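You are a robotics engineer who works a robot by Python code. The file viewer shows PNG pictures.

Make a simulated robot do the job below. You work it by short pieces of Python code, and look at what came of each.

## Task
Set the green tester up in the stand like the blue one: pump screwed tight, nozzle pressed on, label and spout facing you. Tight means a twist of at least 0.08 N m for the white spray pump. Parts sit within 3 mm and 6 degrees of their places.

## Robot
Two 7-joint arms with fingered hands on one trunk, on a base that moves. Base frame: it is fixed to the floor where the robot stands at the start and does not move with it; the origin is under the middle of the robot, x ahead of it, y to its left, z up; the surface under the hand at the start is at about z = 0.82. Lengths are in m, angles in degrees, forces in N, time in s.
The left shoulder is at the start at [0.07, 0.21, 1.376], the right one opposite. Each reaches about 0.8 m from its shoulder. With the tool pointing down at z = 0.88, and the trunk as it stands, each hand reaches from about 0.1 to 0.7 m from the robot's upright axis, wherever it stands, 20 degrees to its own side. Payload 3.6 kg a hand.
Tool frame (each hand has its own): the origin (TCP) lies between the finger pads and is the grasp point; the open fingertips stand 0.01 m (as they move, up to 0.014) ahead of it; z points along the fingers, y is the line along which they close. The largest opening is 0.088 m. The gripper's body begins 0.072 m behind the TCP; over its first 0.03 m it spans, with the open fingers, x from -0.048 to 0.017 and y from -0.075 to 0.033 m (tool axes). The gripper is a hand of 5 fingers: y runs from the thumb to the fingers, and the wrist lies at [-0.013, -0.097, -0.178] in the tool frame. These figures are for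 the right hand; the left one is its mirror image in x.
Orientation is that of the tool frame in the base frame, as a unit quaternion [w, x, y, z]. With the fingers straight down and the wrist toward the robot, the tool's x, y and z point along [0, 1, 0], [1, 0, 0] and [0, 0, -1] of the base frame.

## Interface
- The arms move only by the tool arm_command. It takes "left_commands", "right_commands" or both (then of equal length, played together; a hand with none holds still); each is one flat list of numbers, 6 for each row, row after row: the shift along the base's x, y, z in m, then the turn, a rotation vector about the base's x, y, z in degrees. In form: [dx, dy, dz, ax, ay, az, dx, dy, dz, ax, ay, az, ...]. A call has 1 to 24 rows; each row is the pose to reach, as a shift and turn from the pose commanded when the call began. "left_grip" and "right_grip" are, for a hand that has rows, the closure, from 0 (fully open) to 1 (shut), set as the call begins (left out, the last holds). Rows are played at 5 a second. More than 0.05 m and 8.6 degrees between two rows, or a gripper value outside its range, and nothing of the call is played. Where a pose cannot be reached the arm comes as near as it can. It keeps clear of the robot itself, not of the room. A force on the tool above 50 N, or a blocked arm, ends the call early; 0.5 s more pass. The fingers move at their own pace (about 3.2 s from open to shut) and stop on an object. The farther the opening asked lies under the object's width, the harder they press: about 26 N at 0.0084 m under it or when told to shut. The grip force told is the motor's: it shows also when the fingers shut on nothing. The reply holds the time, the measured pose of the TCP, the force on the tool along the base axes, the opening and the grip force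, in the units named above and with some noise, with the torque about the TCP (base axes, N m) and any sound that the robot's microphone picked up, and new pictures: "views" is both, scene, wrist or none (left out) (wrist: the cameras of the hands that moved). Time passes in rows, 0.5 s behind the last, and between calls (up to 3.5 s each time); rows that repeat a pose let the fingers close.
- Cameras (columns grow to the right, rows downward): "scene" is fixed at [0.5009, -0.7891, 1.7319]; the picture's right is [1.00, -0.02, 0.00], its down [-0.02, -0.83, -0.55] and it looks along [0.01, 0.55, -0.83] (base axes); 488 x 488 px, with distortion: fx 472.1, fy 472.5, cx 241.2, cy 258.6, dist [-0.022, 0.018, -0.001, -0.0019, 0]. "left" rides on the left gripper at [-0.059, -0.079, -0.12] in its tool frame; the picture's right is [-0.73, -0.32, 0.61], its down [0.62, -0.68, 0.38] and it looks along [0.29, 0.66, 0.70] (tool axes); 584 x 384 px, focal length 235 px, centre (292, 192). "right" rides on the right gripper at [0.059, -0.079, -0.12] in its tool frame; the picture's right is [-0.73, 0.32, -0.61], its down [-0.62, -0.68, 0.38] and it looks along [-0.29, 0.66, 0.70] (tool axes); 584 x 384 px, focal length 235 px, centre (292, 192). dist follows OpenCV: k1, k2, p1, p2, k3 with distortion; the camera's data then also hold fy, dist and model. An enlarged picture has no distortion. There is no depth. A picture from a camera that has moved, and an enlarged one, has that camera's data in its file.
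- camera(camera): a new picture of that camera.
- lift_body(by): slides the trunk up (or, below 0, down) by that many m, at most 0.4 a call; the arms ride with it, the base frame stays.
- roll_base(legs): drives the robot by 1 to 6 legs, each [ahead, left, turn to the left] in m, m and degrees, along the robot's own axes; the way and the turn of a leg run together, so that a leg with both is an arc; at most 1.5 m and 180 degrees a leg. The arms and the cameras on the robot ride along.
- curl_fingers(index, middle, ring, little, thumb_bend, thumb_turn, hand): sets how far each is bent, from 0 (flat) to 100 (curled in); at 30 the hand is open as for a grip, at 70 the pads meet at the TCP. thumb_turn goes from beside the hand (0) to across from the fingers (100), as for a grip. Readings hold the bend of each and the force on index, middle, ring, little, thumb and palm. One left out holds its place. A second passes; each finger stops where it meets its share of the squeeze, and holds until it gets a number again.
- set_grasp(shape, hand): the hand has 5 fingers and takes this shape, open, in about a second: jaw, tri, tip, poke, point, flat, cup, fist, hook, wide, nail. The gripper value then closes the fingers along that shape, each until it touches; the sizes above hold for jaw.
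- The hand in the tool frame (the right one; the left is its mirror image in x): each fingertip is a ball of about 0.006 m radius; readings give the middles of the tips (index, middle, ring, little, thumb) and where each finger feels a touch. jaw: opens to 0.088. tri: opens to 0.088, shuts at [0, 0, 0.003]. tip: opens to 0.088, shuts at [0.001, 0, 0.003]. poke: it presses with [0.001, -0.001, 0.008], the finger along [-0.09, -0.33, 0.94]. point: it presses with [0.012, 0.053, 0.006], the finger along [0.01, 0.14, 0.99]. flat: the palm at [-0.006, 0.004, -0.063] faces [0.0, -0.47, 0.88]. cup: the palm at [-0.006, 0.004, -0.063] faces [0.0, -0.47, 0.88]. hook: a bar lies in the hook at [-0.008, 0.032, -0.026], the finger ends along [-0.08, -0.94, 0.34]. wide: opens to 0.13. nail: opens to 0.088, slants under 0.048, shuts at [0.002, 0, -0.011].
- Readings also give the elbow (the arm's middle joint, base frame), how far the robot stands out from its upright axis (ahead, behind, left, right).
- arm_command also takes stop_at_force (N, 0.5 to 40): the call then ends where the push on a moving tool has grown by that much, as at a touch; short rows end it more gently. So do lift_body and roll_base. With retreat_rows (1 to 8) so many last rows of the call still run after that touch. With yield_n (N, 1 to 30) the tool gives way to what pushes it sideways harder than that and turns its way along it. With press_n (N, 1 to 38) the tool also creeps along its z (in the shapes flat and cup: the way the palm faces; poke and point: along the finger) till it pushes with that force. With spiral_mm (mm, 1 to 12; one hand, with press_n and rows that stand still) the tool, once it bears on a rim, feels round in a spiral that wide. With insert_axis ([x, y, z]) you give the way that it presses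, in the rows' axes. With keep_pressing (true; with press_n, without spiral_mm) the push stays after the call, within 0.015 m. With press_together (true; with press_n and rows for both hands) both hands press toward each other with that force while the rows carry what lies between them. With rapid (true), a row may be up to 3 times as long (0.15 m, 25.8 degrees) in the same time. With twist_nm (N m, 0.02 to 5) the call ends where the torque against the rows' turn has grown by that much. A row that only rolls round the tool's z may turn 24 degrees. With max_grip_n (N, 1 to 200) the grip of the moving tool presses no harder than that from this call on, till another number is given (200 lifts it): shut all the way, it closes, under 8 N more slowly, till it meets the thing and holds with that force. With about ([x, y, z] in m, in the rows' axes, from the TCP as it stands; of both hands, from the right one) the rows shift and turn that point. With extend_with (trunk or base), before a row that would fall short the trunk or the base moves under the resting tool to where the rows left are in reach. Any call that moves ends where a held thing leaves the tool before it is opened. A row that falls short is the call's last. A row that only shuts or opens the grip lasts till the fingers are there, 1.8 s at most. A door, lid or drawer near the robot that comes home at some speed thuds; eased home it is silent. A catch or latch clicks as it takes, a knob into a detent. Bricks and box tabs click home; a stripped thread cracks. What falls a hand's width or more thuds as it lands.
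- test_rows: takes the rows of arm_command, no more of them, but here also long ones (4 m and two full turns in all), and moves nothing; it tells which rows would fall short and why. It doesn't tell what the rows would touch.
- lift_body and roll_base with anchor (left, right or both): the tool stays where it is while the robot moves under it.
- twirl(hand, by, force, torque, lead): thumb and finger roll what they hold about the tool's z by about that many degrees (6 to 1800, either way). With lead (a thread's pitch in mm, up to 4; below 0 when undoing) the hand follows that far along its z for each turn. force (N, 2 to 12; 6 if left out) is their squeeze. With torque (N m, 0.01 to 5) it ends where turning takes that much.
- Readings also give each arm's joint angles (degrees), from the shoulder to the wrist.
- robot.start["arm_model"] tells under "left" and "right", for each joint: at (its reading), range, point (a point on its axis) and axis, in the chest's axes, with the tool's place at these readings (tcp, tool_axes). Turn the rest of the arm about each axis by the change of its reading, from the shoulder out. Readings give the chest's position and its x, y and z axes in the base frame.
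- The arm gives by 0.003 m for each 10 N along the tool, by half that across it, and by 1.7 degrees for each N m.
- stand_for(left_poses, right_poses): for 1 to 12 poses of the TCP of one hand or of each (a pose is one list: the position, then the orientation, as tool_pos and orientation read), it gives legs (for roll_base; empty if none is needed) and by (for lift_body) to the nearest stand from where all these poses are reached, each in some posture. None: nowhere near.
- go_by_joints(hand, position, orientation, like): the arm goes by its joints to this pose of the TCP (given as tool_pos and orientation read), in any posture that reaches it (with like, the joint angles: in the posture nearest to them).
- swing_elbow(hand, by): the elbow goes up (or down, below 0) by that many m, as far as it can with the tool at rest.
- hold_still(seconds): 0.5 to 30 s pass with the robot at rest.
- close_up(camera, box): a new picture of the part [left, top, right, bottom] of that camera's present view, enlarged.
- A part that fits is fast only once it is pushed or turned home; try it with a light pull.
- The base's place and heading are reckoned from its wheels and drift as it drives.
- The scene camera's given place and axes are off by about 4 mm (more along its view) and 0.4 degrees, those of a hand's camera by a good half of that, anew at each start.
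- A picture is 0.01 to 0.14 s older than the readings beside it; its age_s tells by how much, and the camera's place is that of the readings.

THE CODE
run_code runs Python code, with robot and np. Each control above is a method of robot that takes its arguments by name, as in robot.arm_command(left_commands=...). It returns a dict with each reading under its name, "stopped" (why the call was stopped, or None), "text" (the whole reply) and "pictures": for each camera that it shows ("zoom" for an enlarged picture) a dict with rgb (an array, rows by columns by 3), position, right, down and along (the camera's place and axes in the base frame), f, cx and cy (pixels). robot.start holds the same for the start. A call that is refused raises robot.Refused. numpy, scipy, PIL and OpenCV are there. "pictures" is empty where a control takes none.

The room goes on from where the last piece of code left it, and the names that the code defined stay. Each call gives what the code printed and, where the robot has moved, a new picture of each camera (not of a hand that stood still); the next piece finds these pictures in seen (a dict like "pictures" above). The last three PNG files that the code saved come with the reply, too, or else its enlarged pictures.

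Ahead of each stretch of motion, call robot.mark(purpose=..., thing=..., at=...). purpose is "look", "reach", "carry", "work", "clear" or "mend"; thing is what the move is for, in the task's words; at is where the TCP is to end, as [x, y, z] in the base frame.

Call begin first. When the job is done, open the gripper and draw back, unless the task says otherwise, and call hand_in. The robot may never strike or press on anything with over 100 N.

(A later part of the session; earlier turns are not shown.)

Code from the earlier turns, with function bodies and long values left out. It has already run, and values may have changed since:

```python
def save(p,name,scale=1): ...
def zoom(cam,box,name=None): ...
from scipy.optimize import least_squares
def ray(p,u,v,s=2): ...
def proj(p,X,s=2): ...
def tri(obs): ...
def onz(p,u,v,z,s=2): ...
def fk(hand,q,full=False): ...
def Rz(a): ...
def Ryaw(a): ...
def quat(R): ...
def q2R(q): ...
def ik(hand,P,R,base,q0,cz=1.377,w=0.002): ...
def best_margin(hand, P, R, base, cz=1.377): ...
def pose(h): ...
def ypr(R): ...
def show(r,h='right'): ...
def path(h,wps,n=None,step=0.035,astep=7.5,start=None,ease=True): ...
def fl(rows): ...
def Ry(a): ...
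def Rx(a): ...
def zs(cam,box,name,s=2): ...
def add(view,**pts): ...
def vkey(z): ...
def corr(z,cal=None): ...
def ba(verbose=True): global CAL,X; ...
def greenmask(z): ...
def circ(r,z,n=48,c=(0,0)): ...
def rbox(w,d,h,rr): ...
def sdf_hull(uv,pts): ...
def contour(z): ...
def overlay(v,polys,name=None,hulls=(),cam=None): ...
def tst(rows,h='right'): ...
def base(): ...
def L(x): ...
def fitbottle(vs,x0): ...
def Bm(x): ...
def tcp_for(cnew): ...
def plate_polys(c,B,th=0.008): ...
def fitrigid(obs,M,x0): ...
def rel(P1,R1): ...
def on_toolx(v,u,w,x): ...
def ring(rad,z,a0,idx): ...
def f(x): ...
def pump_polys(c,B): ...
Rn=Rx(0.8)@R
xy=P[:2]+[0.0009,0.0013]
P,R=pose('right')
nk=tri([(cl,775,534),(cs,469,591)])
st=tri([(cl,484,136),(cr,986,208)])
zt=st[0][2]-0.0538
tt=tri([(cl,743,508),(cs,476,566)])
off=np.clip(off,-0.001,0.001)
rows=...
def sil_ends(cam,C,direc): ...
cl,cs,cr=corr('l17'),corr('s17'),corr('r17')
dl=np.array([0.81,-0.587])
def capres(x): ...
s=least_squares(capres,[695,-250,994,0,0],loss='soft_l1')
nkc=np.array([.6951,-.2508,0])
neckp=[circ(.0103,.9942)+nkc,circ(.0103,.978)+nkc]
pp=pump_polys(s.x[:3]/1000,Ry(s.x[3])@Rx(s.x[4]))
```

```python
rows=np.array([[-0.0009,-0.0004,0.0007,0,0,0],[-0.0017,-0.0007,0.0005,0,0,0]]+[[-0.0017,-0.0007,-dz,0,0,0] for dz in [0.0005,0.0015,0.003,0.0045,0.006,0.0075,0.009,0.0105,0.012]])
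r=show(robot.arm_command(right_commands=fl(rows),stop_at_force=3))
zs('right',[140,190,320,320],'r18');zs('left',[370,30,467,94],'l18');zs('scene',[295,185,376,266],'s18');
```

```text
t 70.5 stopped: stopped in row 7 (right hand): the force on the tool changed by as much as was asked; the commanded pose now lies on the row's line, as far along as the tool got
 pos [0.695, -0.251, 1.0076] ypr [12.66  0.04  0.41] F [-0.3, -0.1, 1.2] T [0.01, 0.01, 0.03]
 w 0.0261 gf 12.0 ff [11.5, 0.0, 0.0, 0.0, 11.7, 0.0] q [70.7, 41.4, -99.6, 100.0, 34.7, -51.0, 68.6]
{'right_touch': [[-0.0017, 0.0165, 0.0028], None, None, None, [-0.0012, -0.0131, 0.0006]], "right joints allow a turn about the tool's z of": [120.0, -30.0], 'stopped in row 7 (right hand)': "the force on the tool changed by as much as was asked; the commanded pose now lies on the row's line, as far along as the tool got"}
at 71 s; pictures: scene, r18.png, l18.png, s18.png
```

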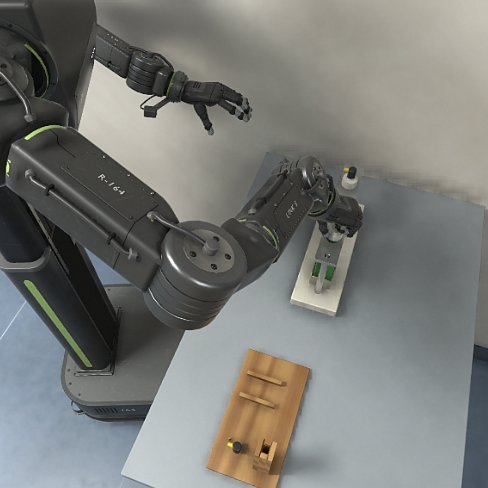

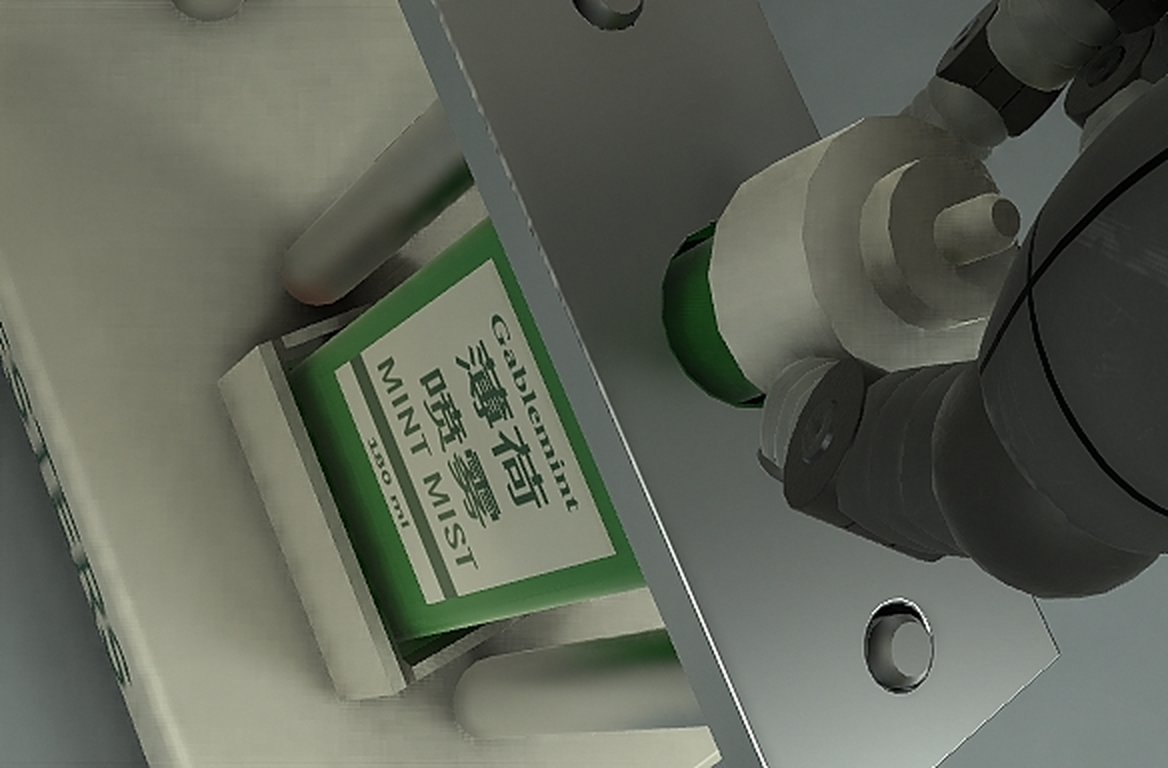

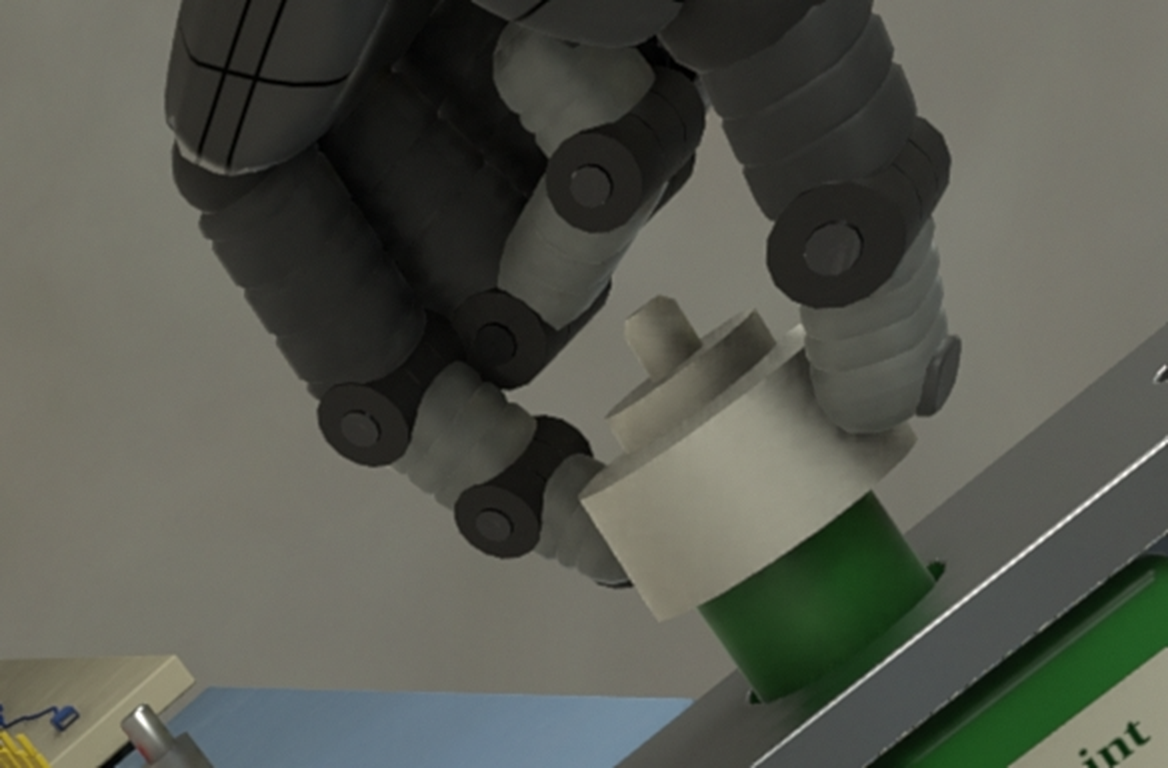

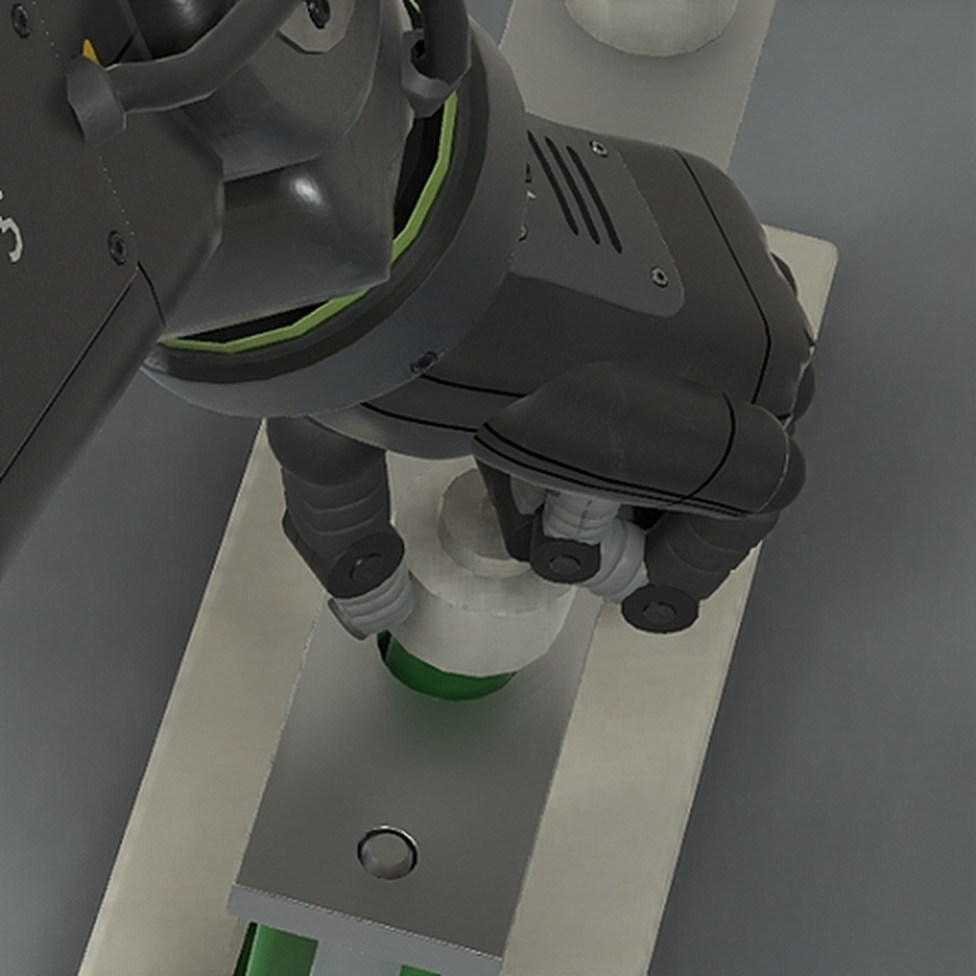

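```python
def fitcap(l,s_,r_,lb1,lb2,lt1,lstem,rstem,rs,ss,x0=[695,-250,994,0,0]):
    cl,cs,cr=corr(l),corr(s_),corr(r_)
    def res(x):
        B=Ry(x[3])@Rx(x[4]);c=x[:3]/1000
        bot=circ(.01535,0,200)@B.T+c;top=circ(.01535,.018,200)@B.T+c;stem=B@[0,0,.032]+c
        a,b=sil_ends(cl,bot,dl);a2,_=sil_ends(cl,top,dl);o=x[5:7];o2=x[7:9]
        return np.r_[a+o-lb1,b+o-lb2,a2+o-lt1,proj(cl,stem)+o-lstem,2*(proj(cl,nkc+[0,0,.9942])+o-[775,534]),proj(cr,stem)+o2-rstem,o2/5,sdf_hull(proj(cr,np.r_[bot,top])+o2,np.array(rs)),sdf_hull(proj(cs,np.r_[bot,top]),np.array(ss))]
    s=least_squares(res,list(x0)+[0]*4,loss='soft_l1');print(s.x,s.fun.round(1));return s.x
x17=fitcap('l17','s17','r17',[648,636],[897,452],[562,517],[615,327],[990,207],[[703,270],[720,205],[775,161],[720,340],[870,112]],[[577,595],[553,643],[490,665],[420,643]])
x18=fitcap('l18','s18','r18',[661,621],[916,437],[580,498],[642,306],[1006,216],[[708,272],[726,206],[800,152],[726,340],[880,116]],[[568,606],[545,655],[480,675],[412,652]])
pp=pump_polys(x18[:3]/1000,Ry(x18[3])@Rx(x18[4]))
overlay('s18',pp+neckp);overlay('r18',pp+neckp)
```

```text
[ 696.4772 -250.3613  993.8188    0.2447    0.4788   -3.5914    0.9745   -2.7682    0.4029] [-4.6 -1.1 -0.1 -5.7 -0.1  3.   3.6  2.8  0.1 -0.1  0.6  0.4 -0.6  0.1  0.2  1.  -1.  -1.3 -0.6 -0.2  0.3 -0.1 -0.4]
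[ 695.043  -251.896   993.9287    0.9522    3.187    -3.0081    1.3959   -0.5423    0.8177] [-3.8 -1.8  1.4 -1.1 -0.5  1.6  0.6  2.   0.  -0.1  0.2  0.7 -0.1  0.2  1.1  0.3 -0.7 -2.5 -0.8 -1.8  2.  -0.3 -0.2]
at 71 s; pictures: ov_s18.png, ov_r18.png
```

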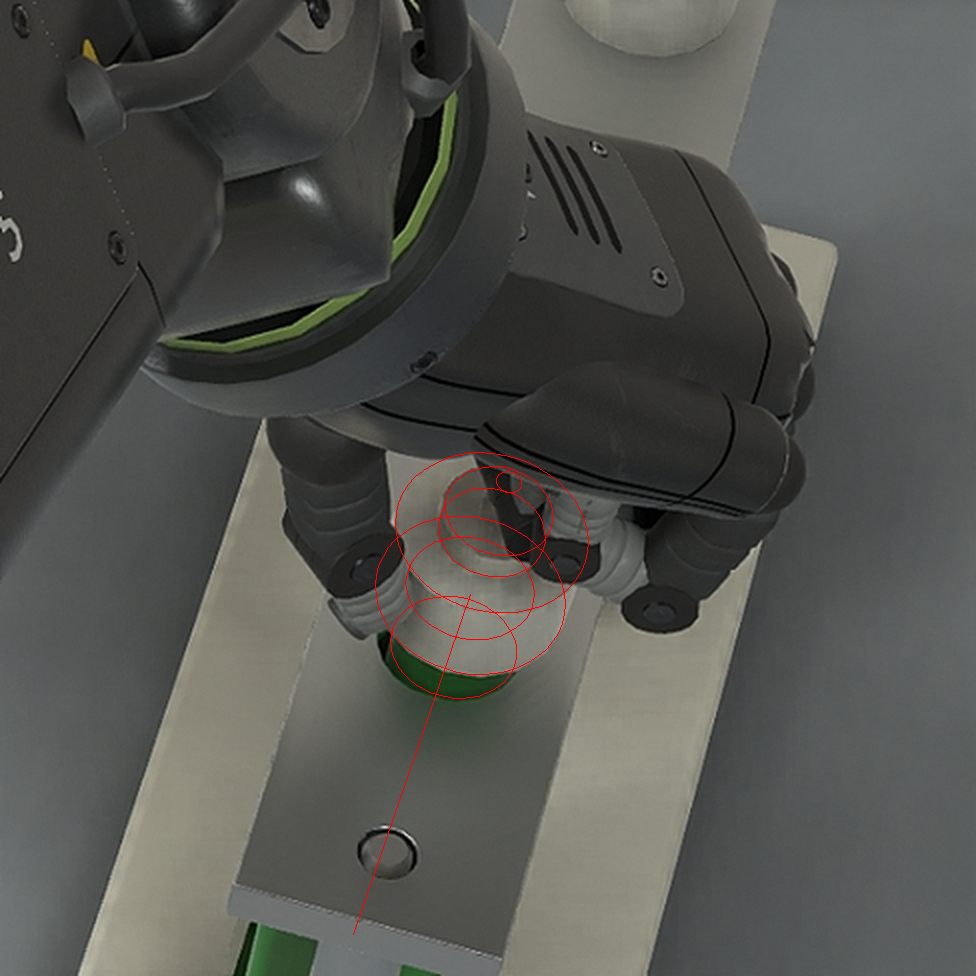

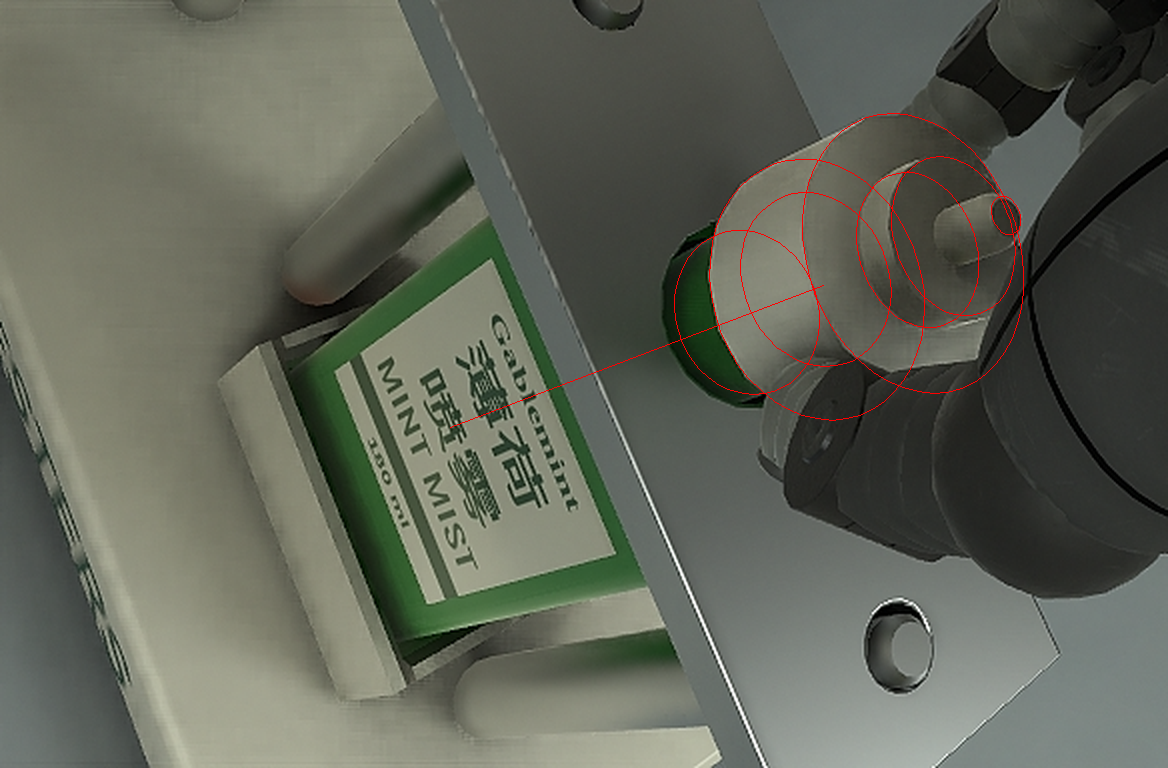

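```python
P,R=pose('right');c=x18[:3]/1000
D=Rx(-2.3)@Ry(-0.5)
Pn=np.array([.6951,-.2508,.9952])+D@(P-c)
robot.mark(purpose='work',thing='white spray pump',at=L([Pn[0],Pn[1],1.002]))
print(Pn-P)
r=show(robot.arm_command(right_commands=fl(path('right',[(Pn,D@R)],n=2))))
zs('right',[140,190,320,320],'r19');zs('left',[370,30,467,94],'l19');zs('scene',[295,185,376,266],'s19');
```

```text
[-0.0001  0.0016  0.0012]
t 71.4 stopped: None
 pos [0.6933, -0.2505, 1.0077] ypr [12.66  0.04 -1.79] F [0.7, -0.6, -0.3] T [0.0, 0.01, -0.04]
 w 0.0266 gf 11.7 ff [11.2, 0.0, 0.0, 0.0, 10.9, 0.0] q [70.9, 40.3, -99.9, 100.4, 33.4, -53.8, 68.9]
{'right_touch': [[-0.0017, 0.0159, 0.0026], None, None, None, [-0.0003, -0.014, 0.0018]], "right joints allow a turn about the tool's z of": [110.0, -30.0]}
at 71 s; pictures: scene, r19.png, l19.png, s19.png
```

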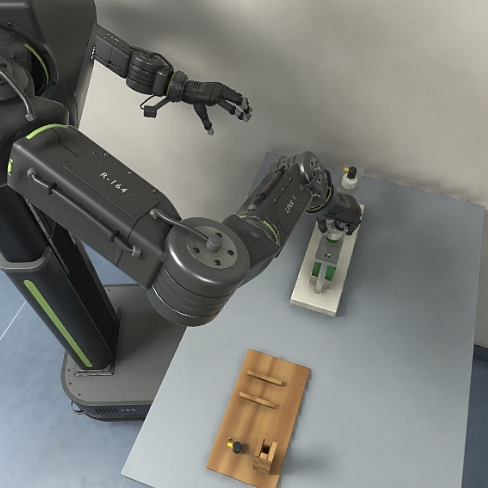

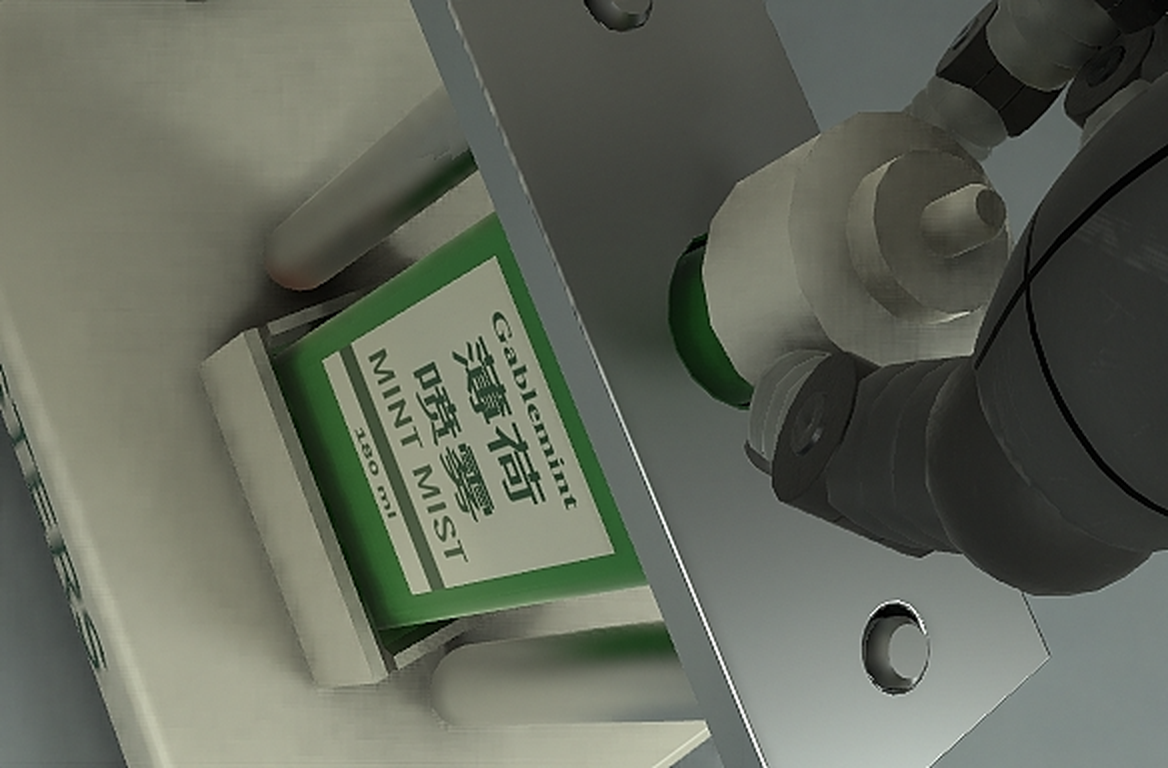

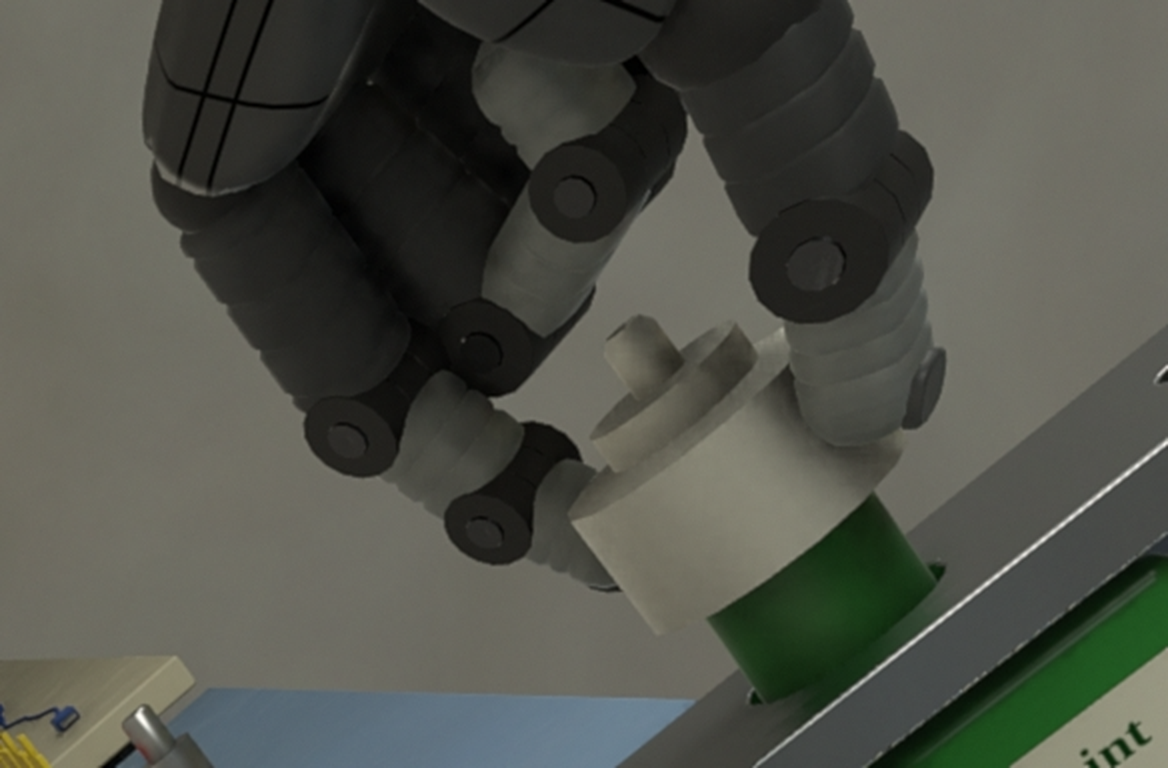

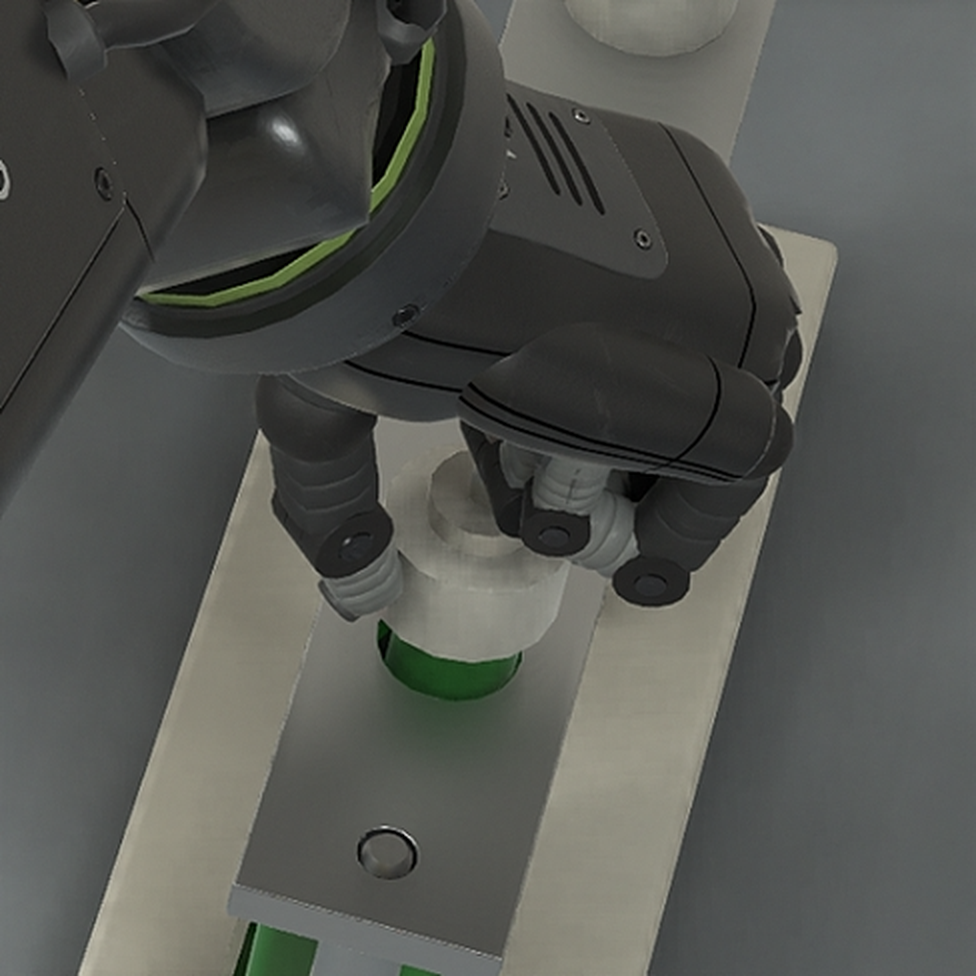

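```python
x19=fitcap('l19','s19','r19',[657,635],[903,449],[569,517],[621,326],[991,208],[[703,270],[720,205],[775,161],[720,340],[870,112]],[[562,591],[540,637],[480,661],[410,641]])
pp=pump_polys(x19[:3]/1000,Ry(x19[3])@Rx(x19[4]))
overlay('s19',pp+neckp);overlay('l19',pp+neckp)
```

```text
[ 694.2649 -249.7681  994.0241   -0.3008   -0.9441   -4.2695    0.9012    7.9139    9.4323] [-5.5 -1.6  2.  -8.5 -1.2  2.9  1.6  2.4 -0.  -0.   0.6  0.4  1.6  1.9  0.   0.6 -1.4 -1.2 -0.5 -0.7 -0.1  0.8 -0.9]
at 71 s; pictures: ov_s19.png, ov_l19.png
```

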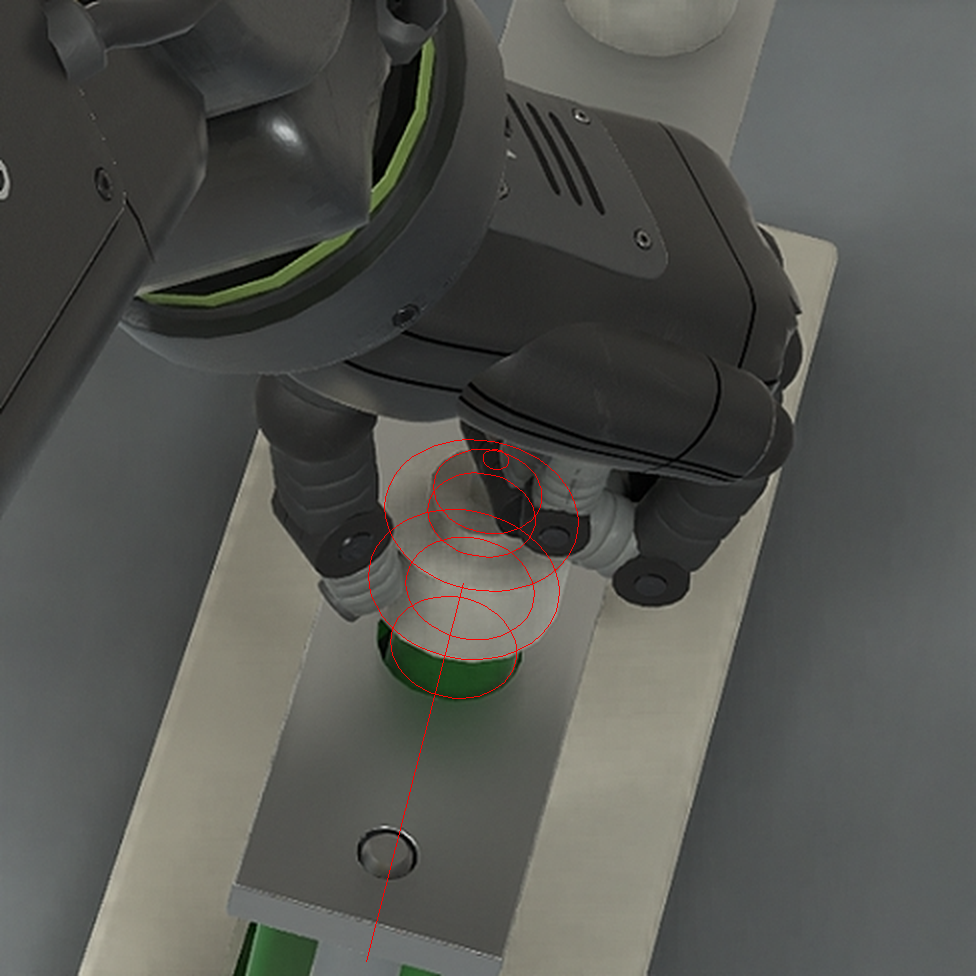

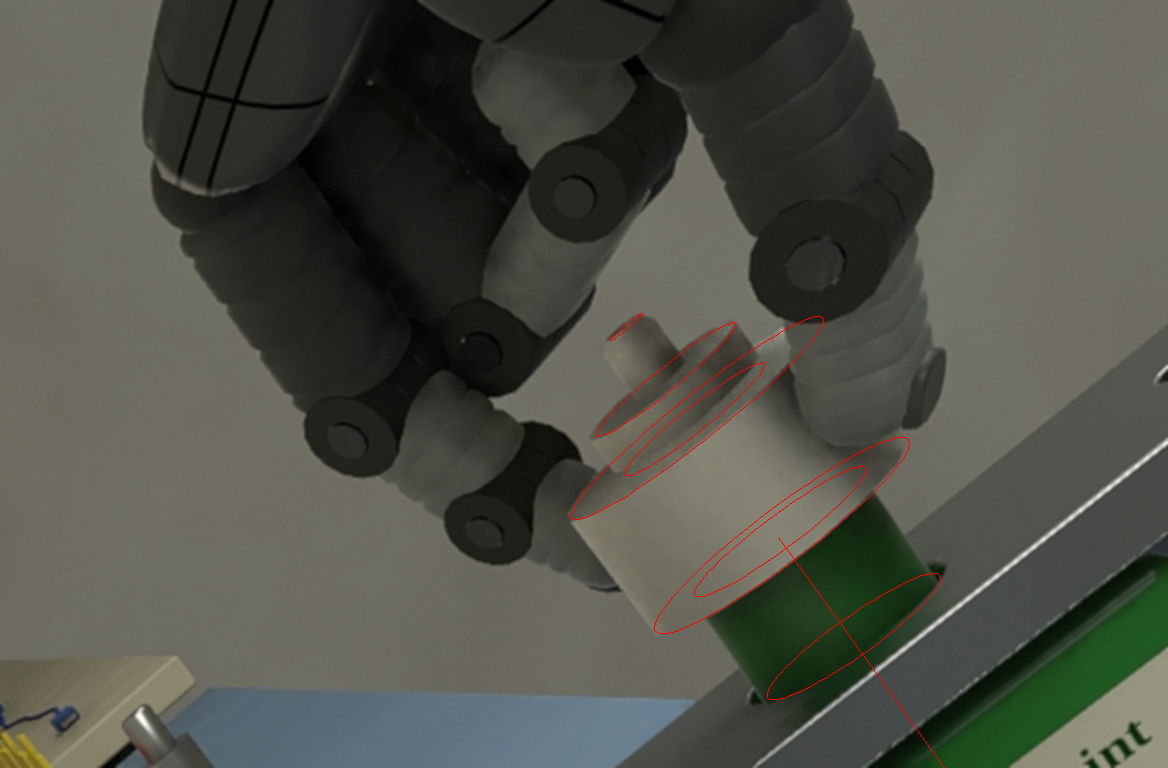

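```python
r=show(robot.arm_command(right_commands=[0.0001,-0.0006,0.0001,1.0,0.2,0, 0.0003,-0.0011,0.0001,2.0,0.4,0]))
zs('right',[140,190,320,320],'r20');zs('left',[370,30,467,94],'l20');zs('scene',[295,185,376,266],'s20');
```

```text
t 72.2 stopped: None
 pos [0.6946, -0.2517, 1.0099] ypr [12.82  0.    0.  ] F [-1.5, -0.9, -0.3] T [0.0, 0.01, 0.0]
 w 0.0266 gf 12.1 ff [11.1, 0.0, 0.1, 0.0, 11.1, 0.0] q [70.7, 41.2, -99.4, 100.3, 34.6, -51.8, 68.5]
{'right_touch': [[-0.0008, 0.0156, 0.0023], None, None, None, [0.0002, -0.0135, 0.0018]], "right joints allow a turn about the tool's z of": [120.0, -30.0]}
at 72 s; pictures: scene, r20.png, l20.png, s20.png
```

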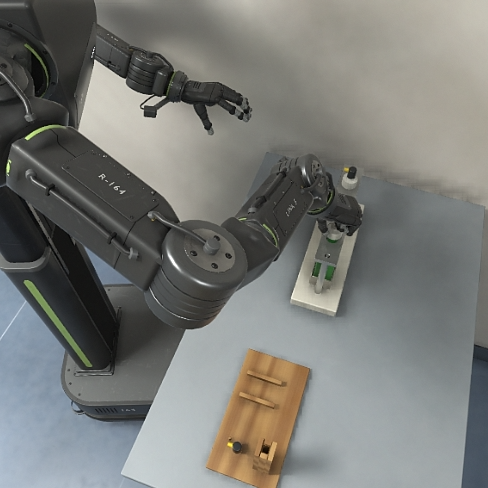

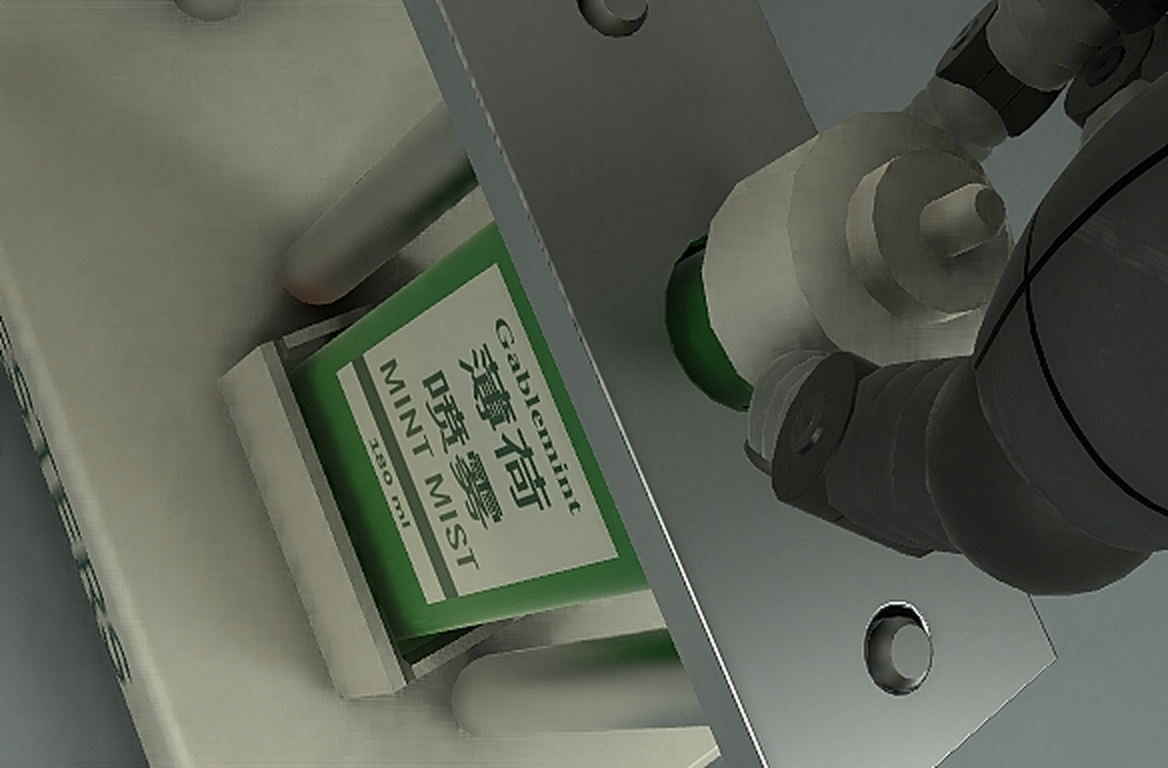

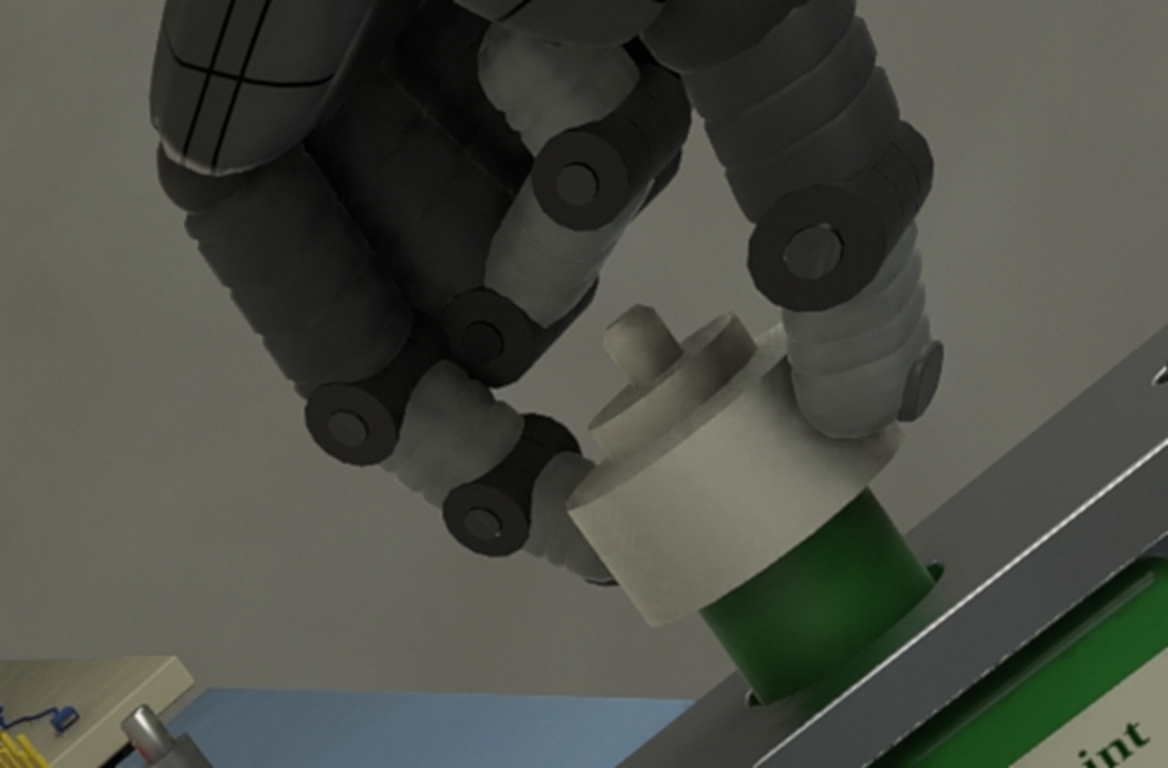

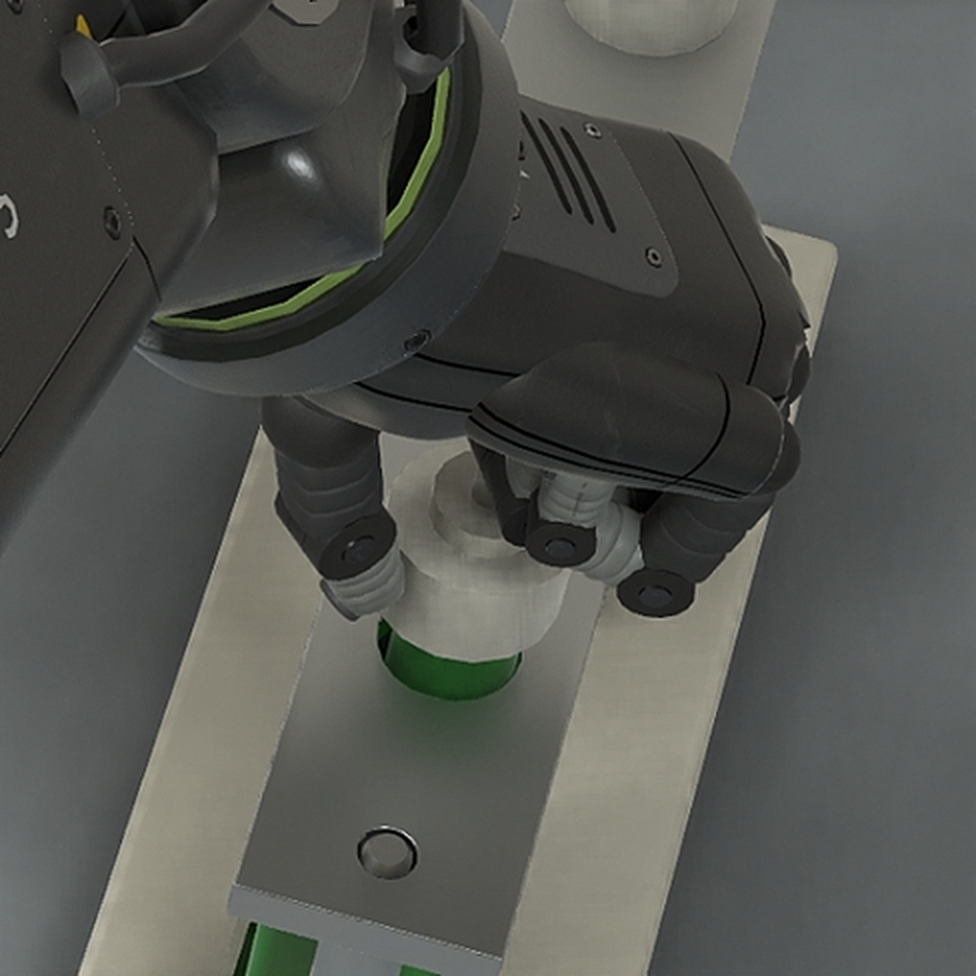

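```python
x20=fitcap('l20','s20','r20',[653,627],[902,440],[567,507],[621,316],[989,207],[[703,270],[720,205],[775,161],[720,340],[870,112]],[[564,591],[542,638],[480,661],[410,640]])
off=x20[:2]/1000-nkc[:2];print(off)
if np.linalg.norm(off)<0.0009:
    rows=np.array([[-0.6*off[0],-0.6*off[1],-dz,0,0,0] for dz in [0.001,0.002,0.003,0.0045,0.006,0.0075,0.009,0.0105,0.012,0.0135]])
    r=show(robot.arm_command(right_commands=fl(rows),stop_at_force=3))
    zs('right',[140,190,320,320],'r21');zs('left',[370,30,467,94],'l21');zs('scene',[295,185,376,266],'s21');
```

```text
[ 694.521  -250.1158  994.748    -0.3119    0.3187   -2.5204   -0.1199    3.6296   12.0365] [-5.3 -1.4  1.4 -3.8 -0.7  2.8  3.2  2.1 -0.1 -0.   0.6  0.4  0.7  2.4 -0.   0.9 -1.1 -1.3 -0.8 -1.4  0.3  0.4 -0.4]
[-0.0006  0.0007]
t 74.5 stopped: stopped in row 9 (right hand): the force on the tool changed by as much as was asked; the commanded pose now lies on the row's line, as far along as the tool got
 pos [0.6959, -0.2508, 1.0008] ypr [12.82  0.07  0.09] F [-0.7, -0.4, 3.1] T [-0.05, 0.0, -0.01]
 w 0.0266 gf 11.5 ff [11.1, 0.0, 0.0, 0.0, 11.5, 0.0] q [69.6, 40.8, -99.3, 99.1, 33.8, -50.9, 68.6]
{'right_touch': [[-0.0009, 0.0155, 0.0028], None, None, None, [-0.0004, -0.0141, 0.0019]], "right joints allow a turn about the tool's z of": [120.0, -30.0], 'stopped in row 9 (right hand)': "the force on the tool changed by as much as was asked; the commanded pose now lies on the row's line, as far along as the tool got"}
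at 74 s; pictures: scene, right, r21.png, l21.png, s21.png
```

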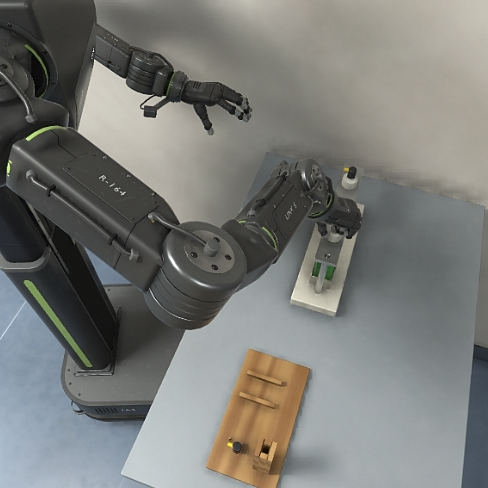

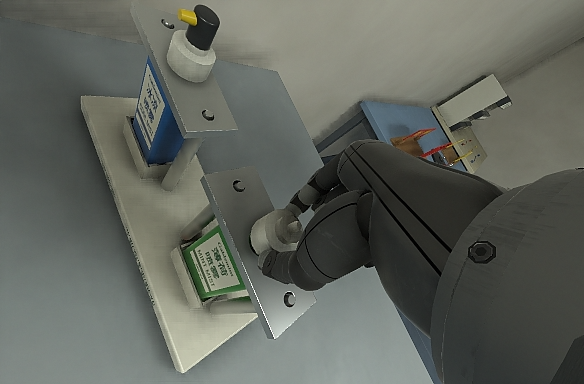

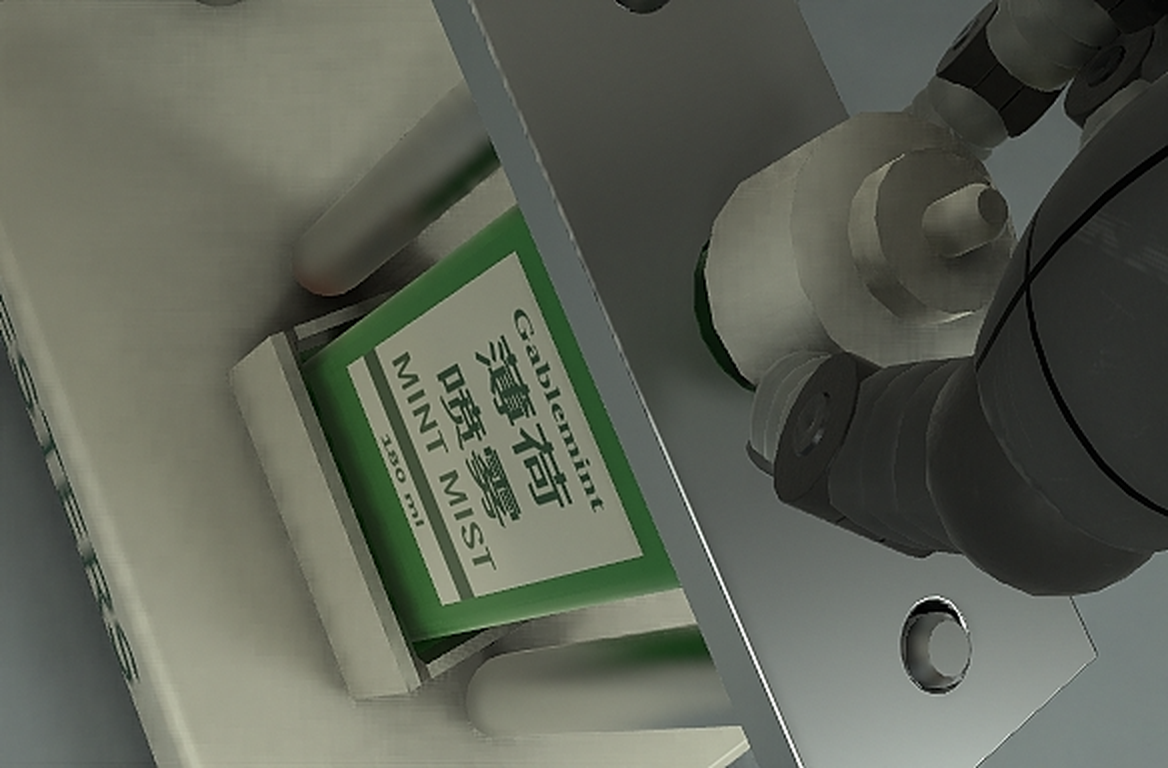

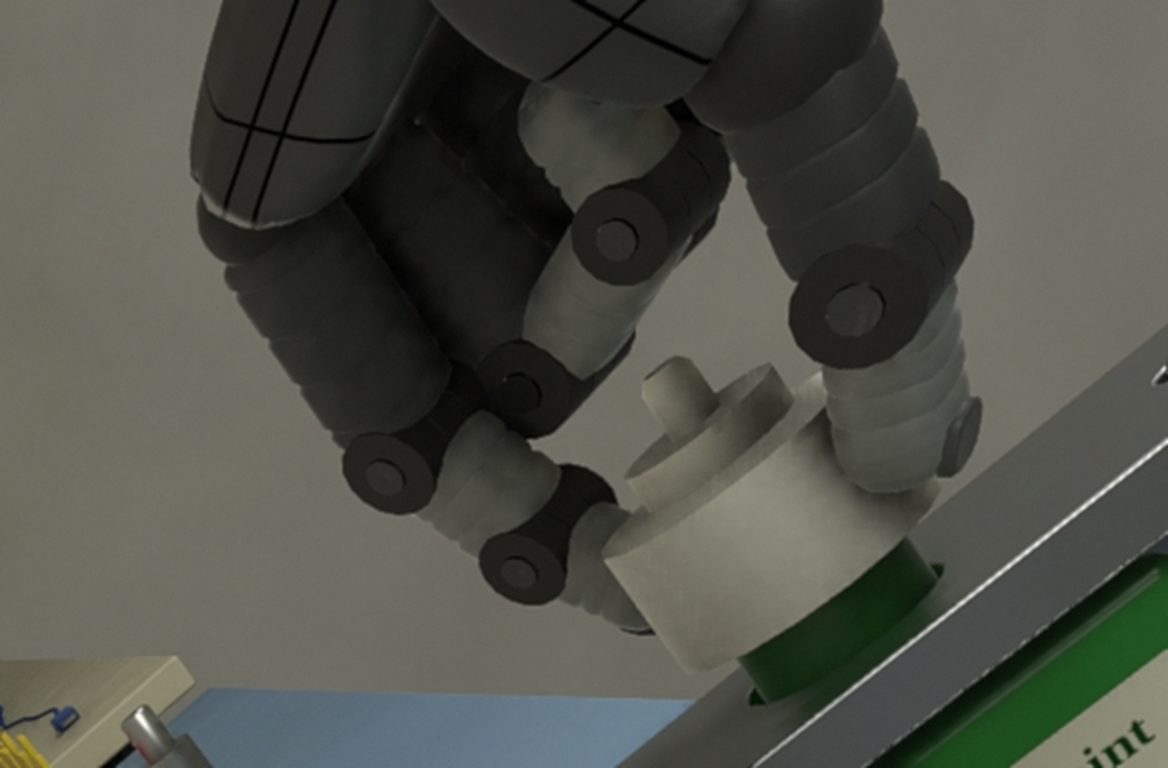

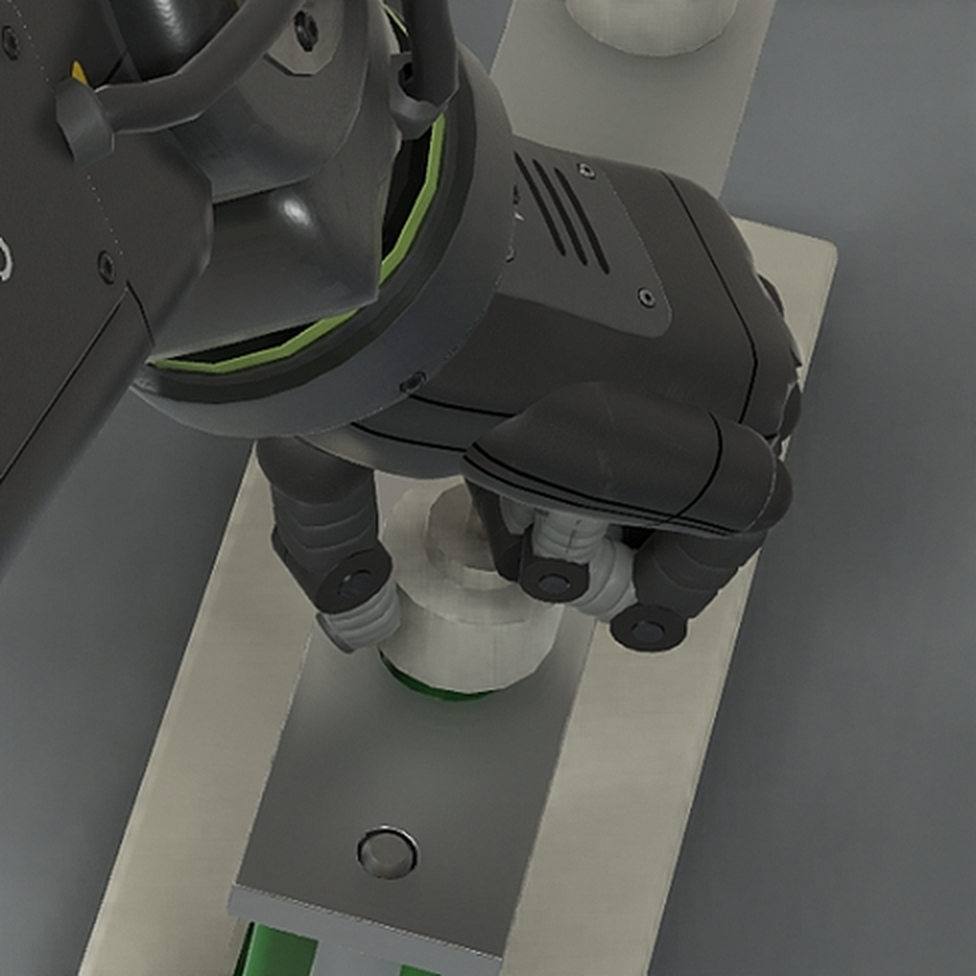

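```python
P,R=pose('right')
robot.mark(purpose='work',thing='white spray pump',at=L([P[0],P[1],0.995]))
r=robot.twirl(hand='right',by=240,force=8,torque=0.12,lead=3);show(r);print(r['text'][-700:]);print(r['right_fingertips'])
zs('right',[140,190,320,320],'r22');zs('left',[370,30,467,94],'l22');zs('scene',[295,185,376,266],'s22');
```

```text
t 89.2 stopped: None
 pos [0.6949, -0.2502, 0.9989] ypr [12.82  0.07  0.09] F [-0.1, 0.2, -0.4] T [0.0, -0.03, -0.02]
 w 0.0323 gf 0.0 ff [0.1, 0.1, 0.0, 0.0, 0.0, 0.0] q [69.4, 40.6, -99.3, 98.8, 33.5, -50.8, 68.7]
{'fingers rolled': 244.0, 'strokes': 7}
0323
right_gripper_force: 0.0
right_shape: tip
right_bend: [55.0, 95.0, 98.0, 99.0, 58.0, 100.0]
right_finger forces: [0.1, 0.1, 0.0, 0.0, 0.0, 0.0]
right_fingertips: [[0.0039, 0.0214, 0.003], [-0.0068, -0.002, -0.0434], [-0.0209, -0.0053, -0.0505], [-0.0309, -0.0055, -0.0548], [-0.0053, -0.0207, 0.0034]]
right_joint angles: [69.4, 40.6, -99.3, 98.8, 33.5, -50.8, 68.7]
right_elbow: [0.455, -0.5141, 1.2841]
trunk travel left (down, up): [-0.912, 0.028]
robot x, y, heading: [0.148, -0.1272, -0.3]
stands out: [0.587, 0.267, 0.476, 0.457]
chest position: [0.1528, -0.1248, 1.3757]
chest axes: [[1.0, -0.0019, -0.0016], [0.0019, 1.0, -0.0001], [0.0016, 0.0001, 1.0]]
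fingers rolled: 244.0
strokes: 7
[[0.0039, 0.0214, 0.003], [-0.0068, -0.002, -0.0434], [-0.0209, -0.0053, -0.0505], [-0.0309, -0.0055, -0.0548], [-0.0053, -0.0207, 0.0034]]
at 89 s; pictures: scene, right, r22.png, l22.png, s22.png
```

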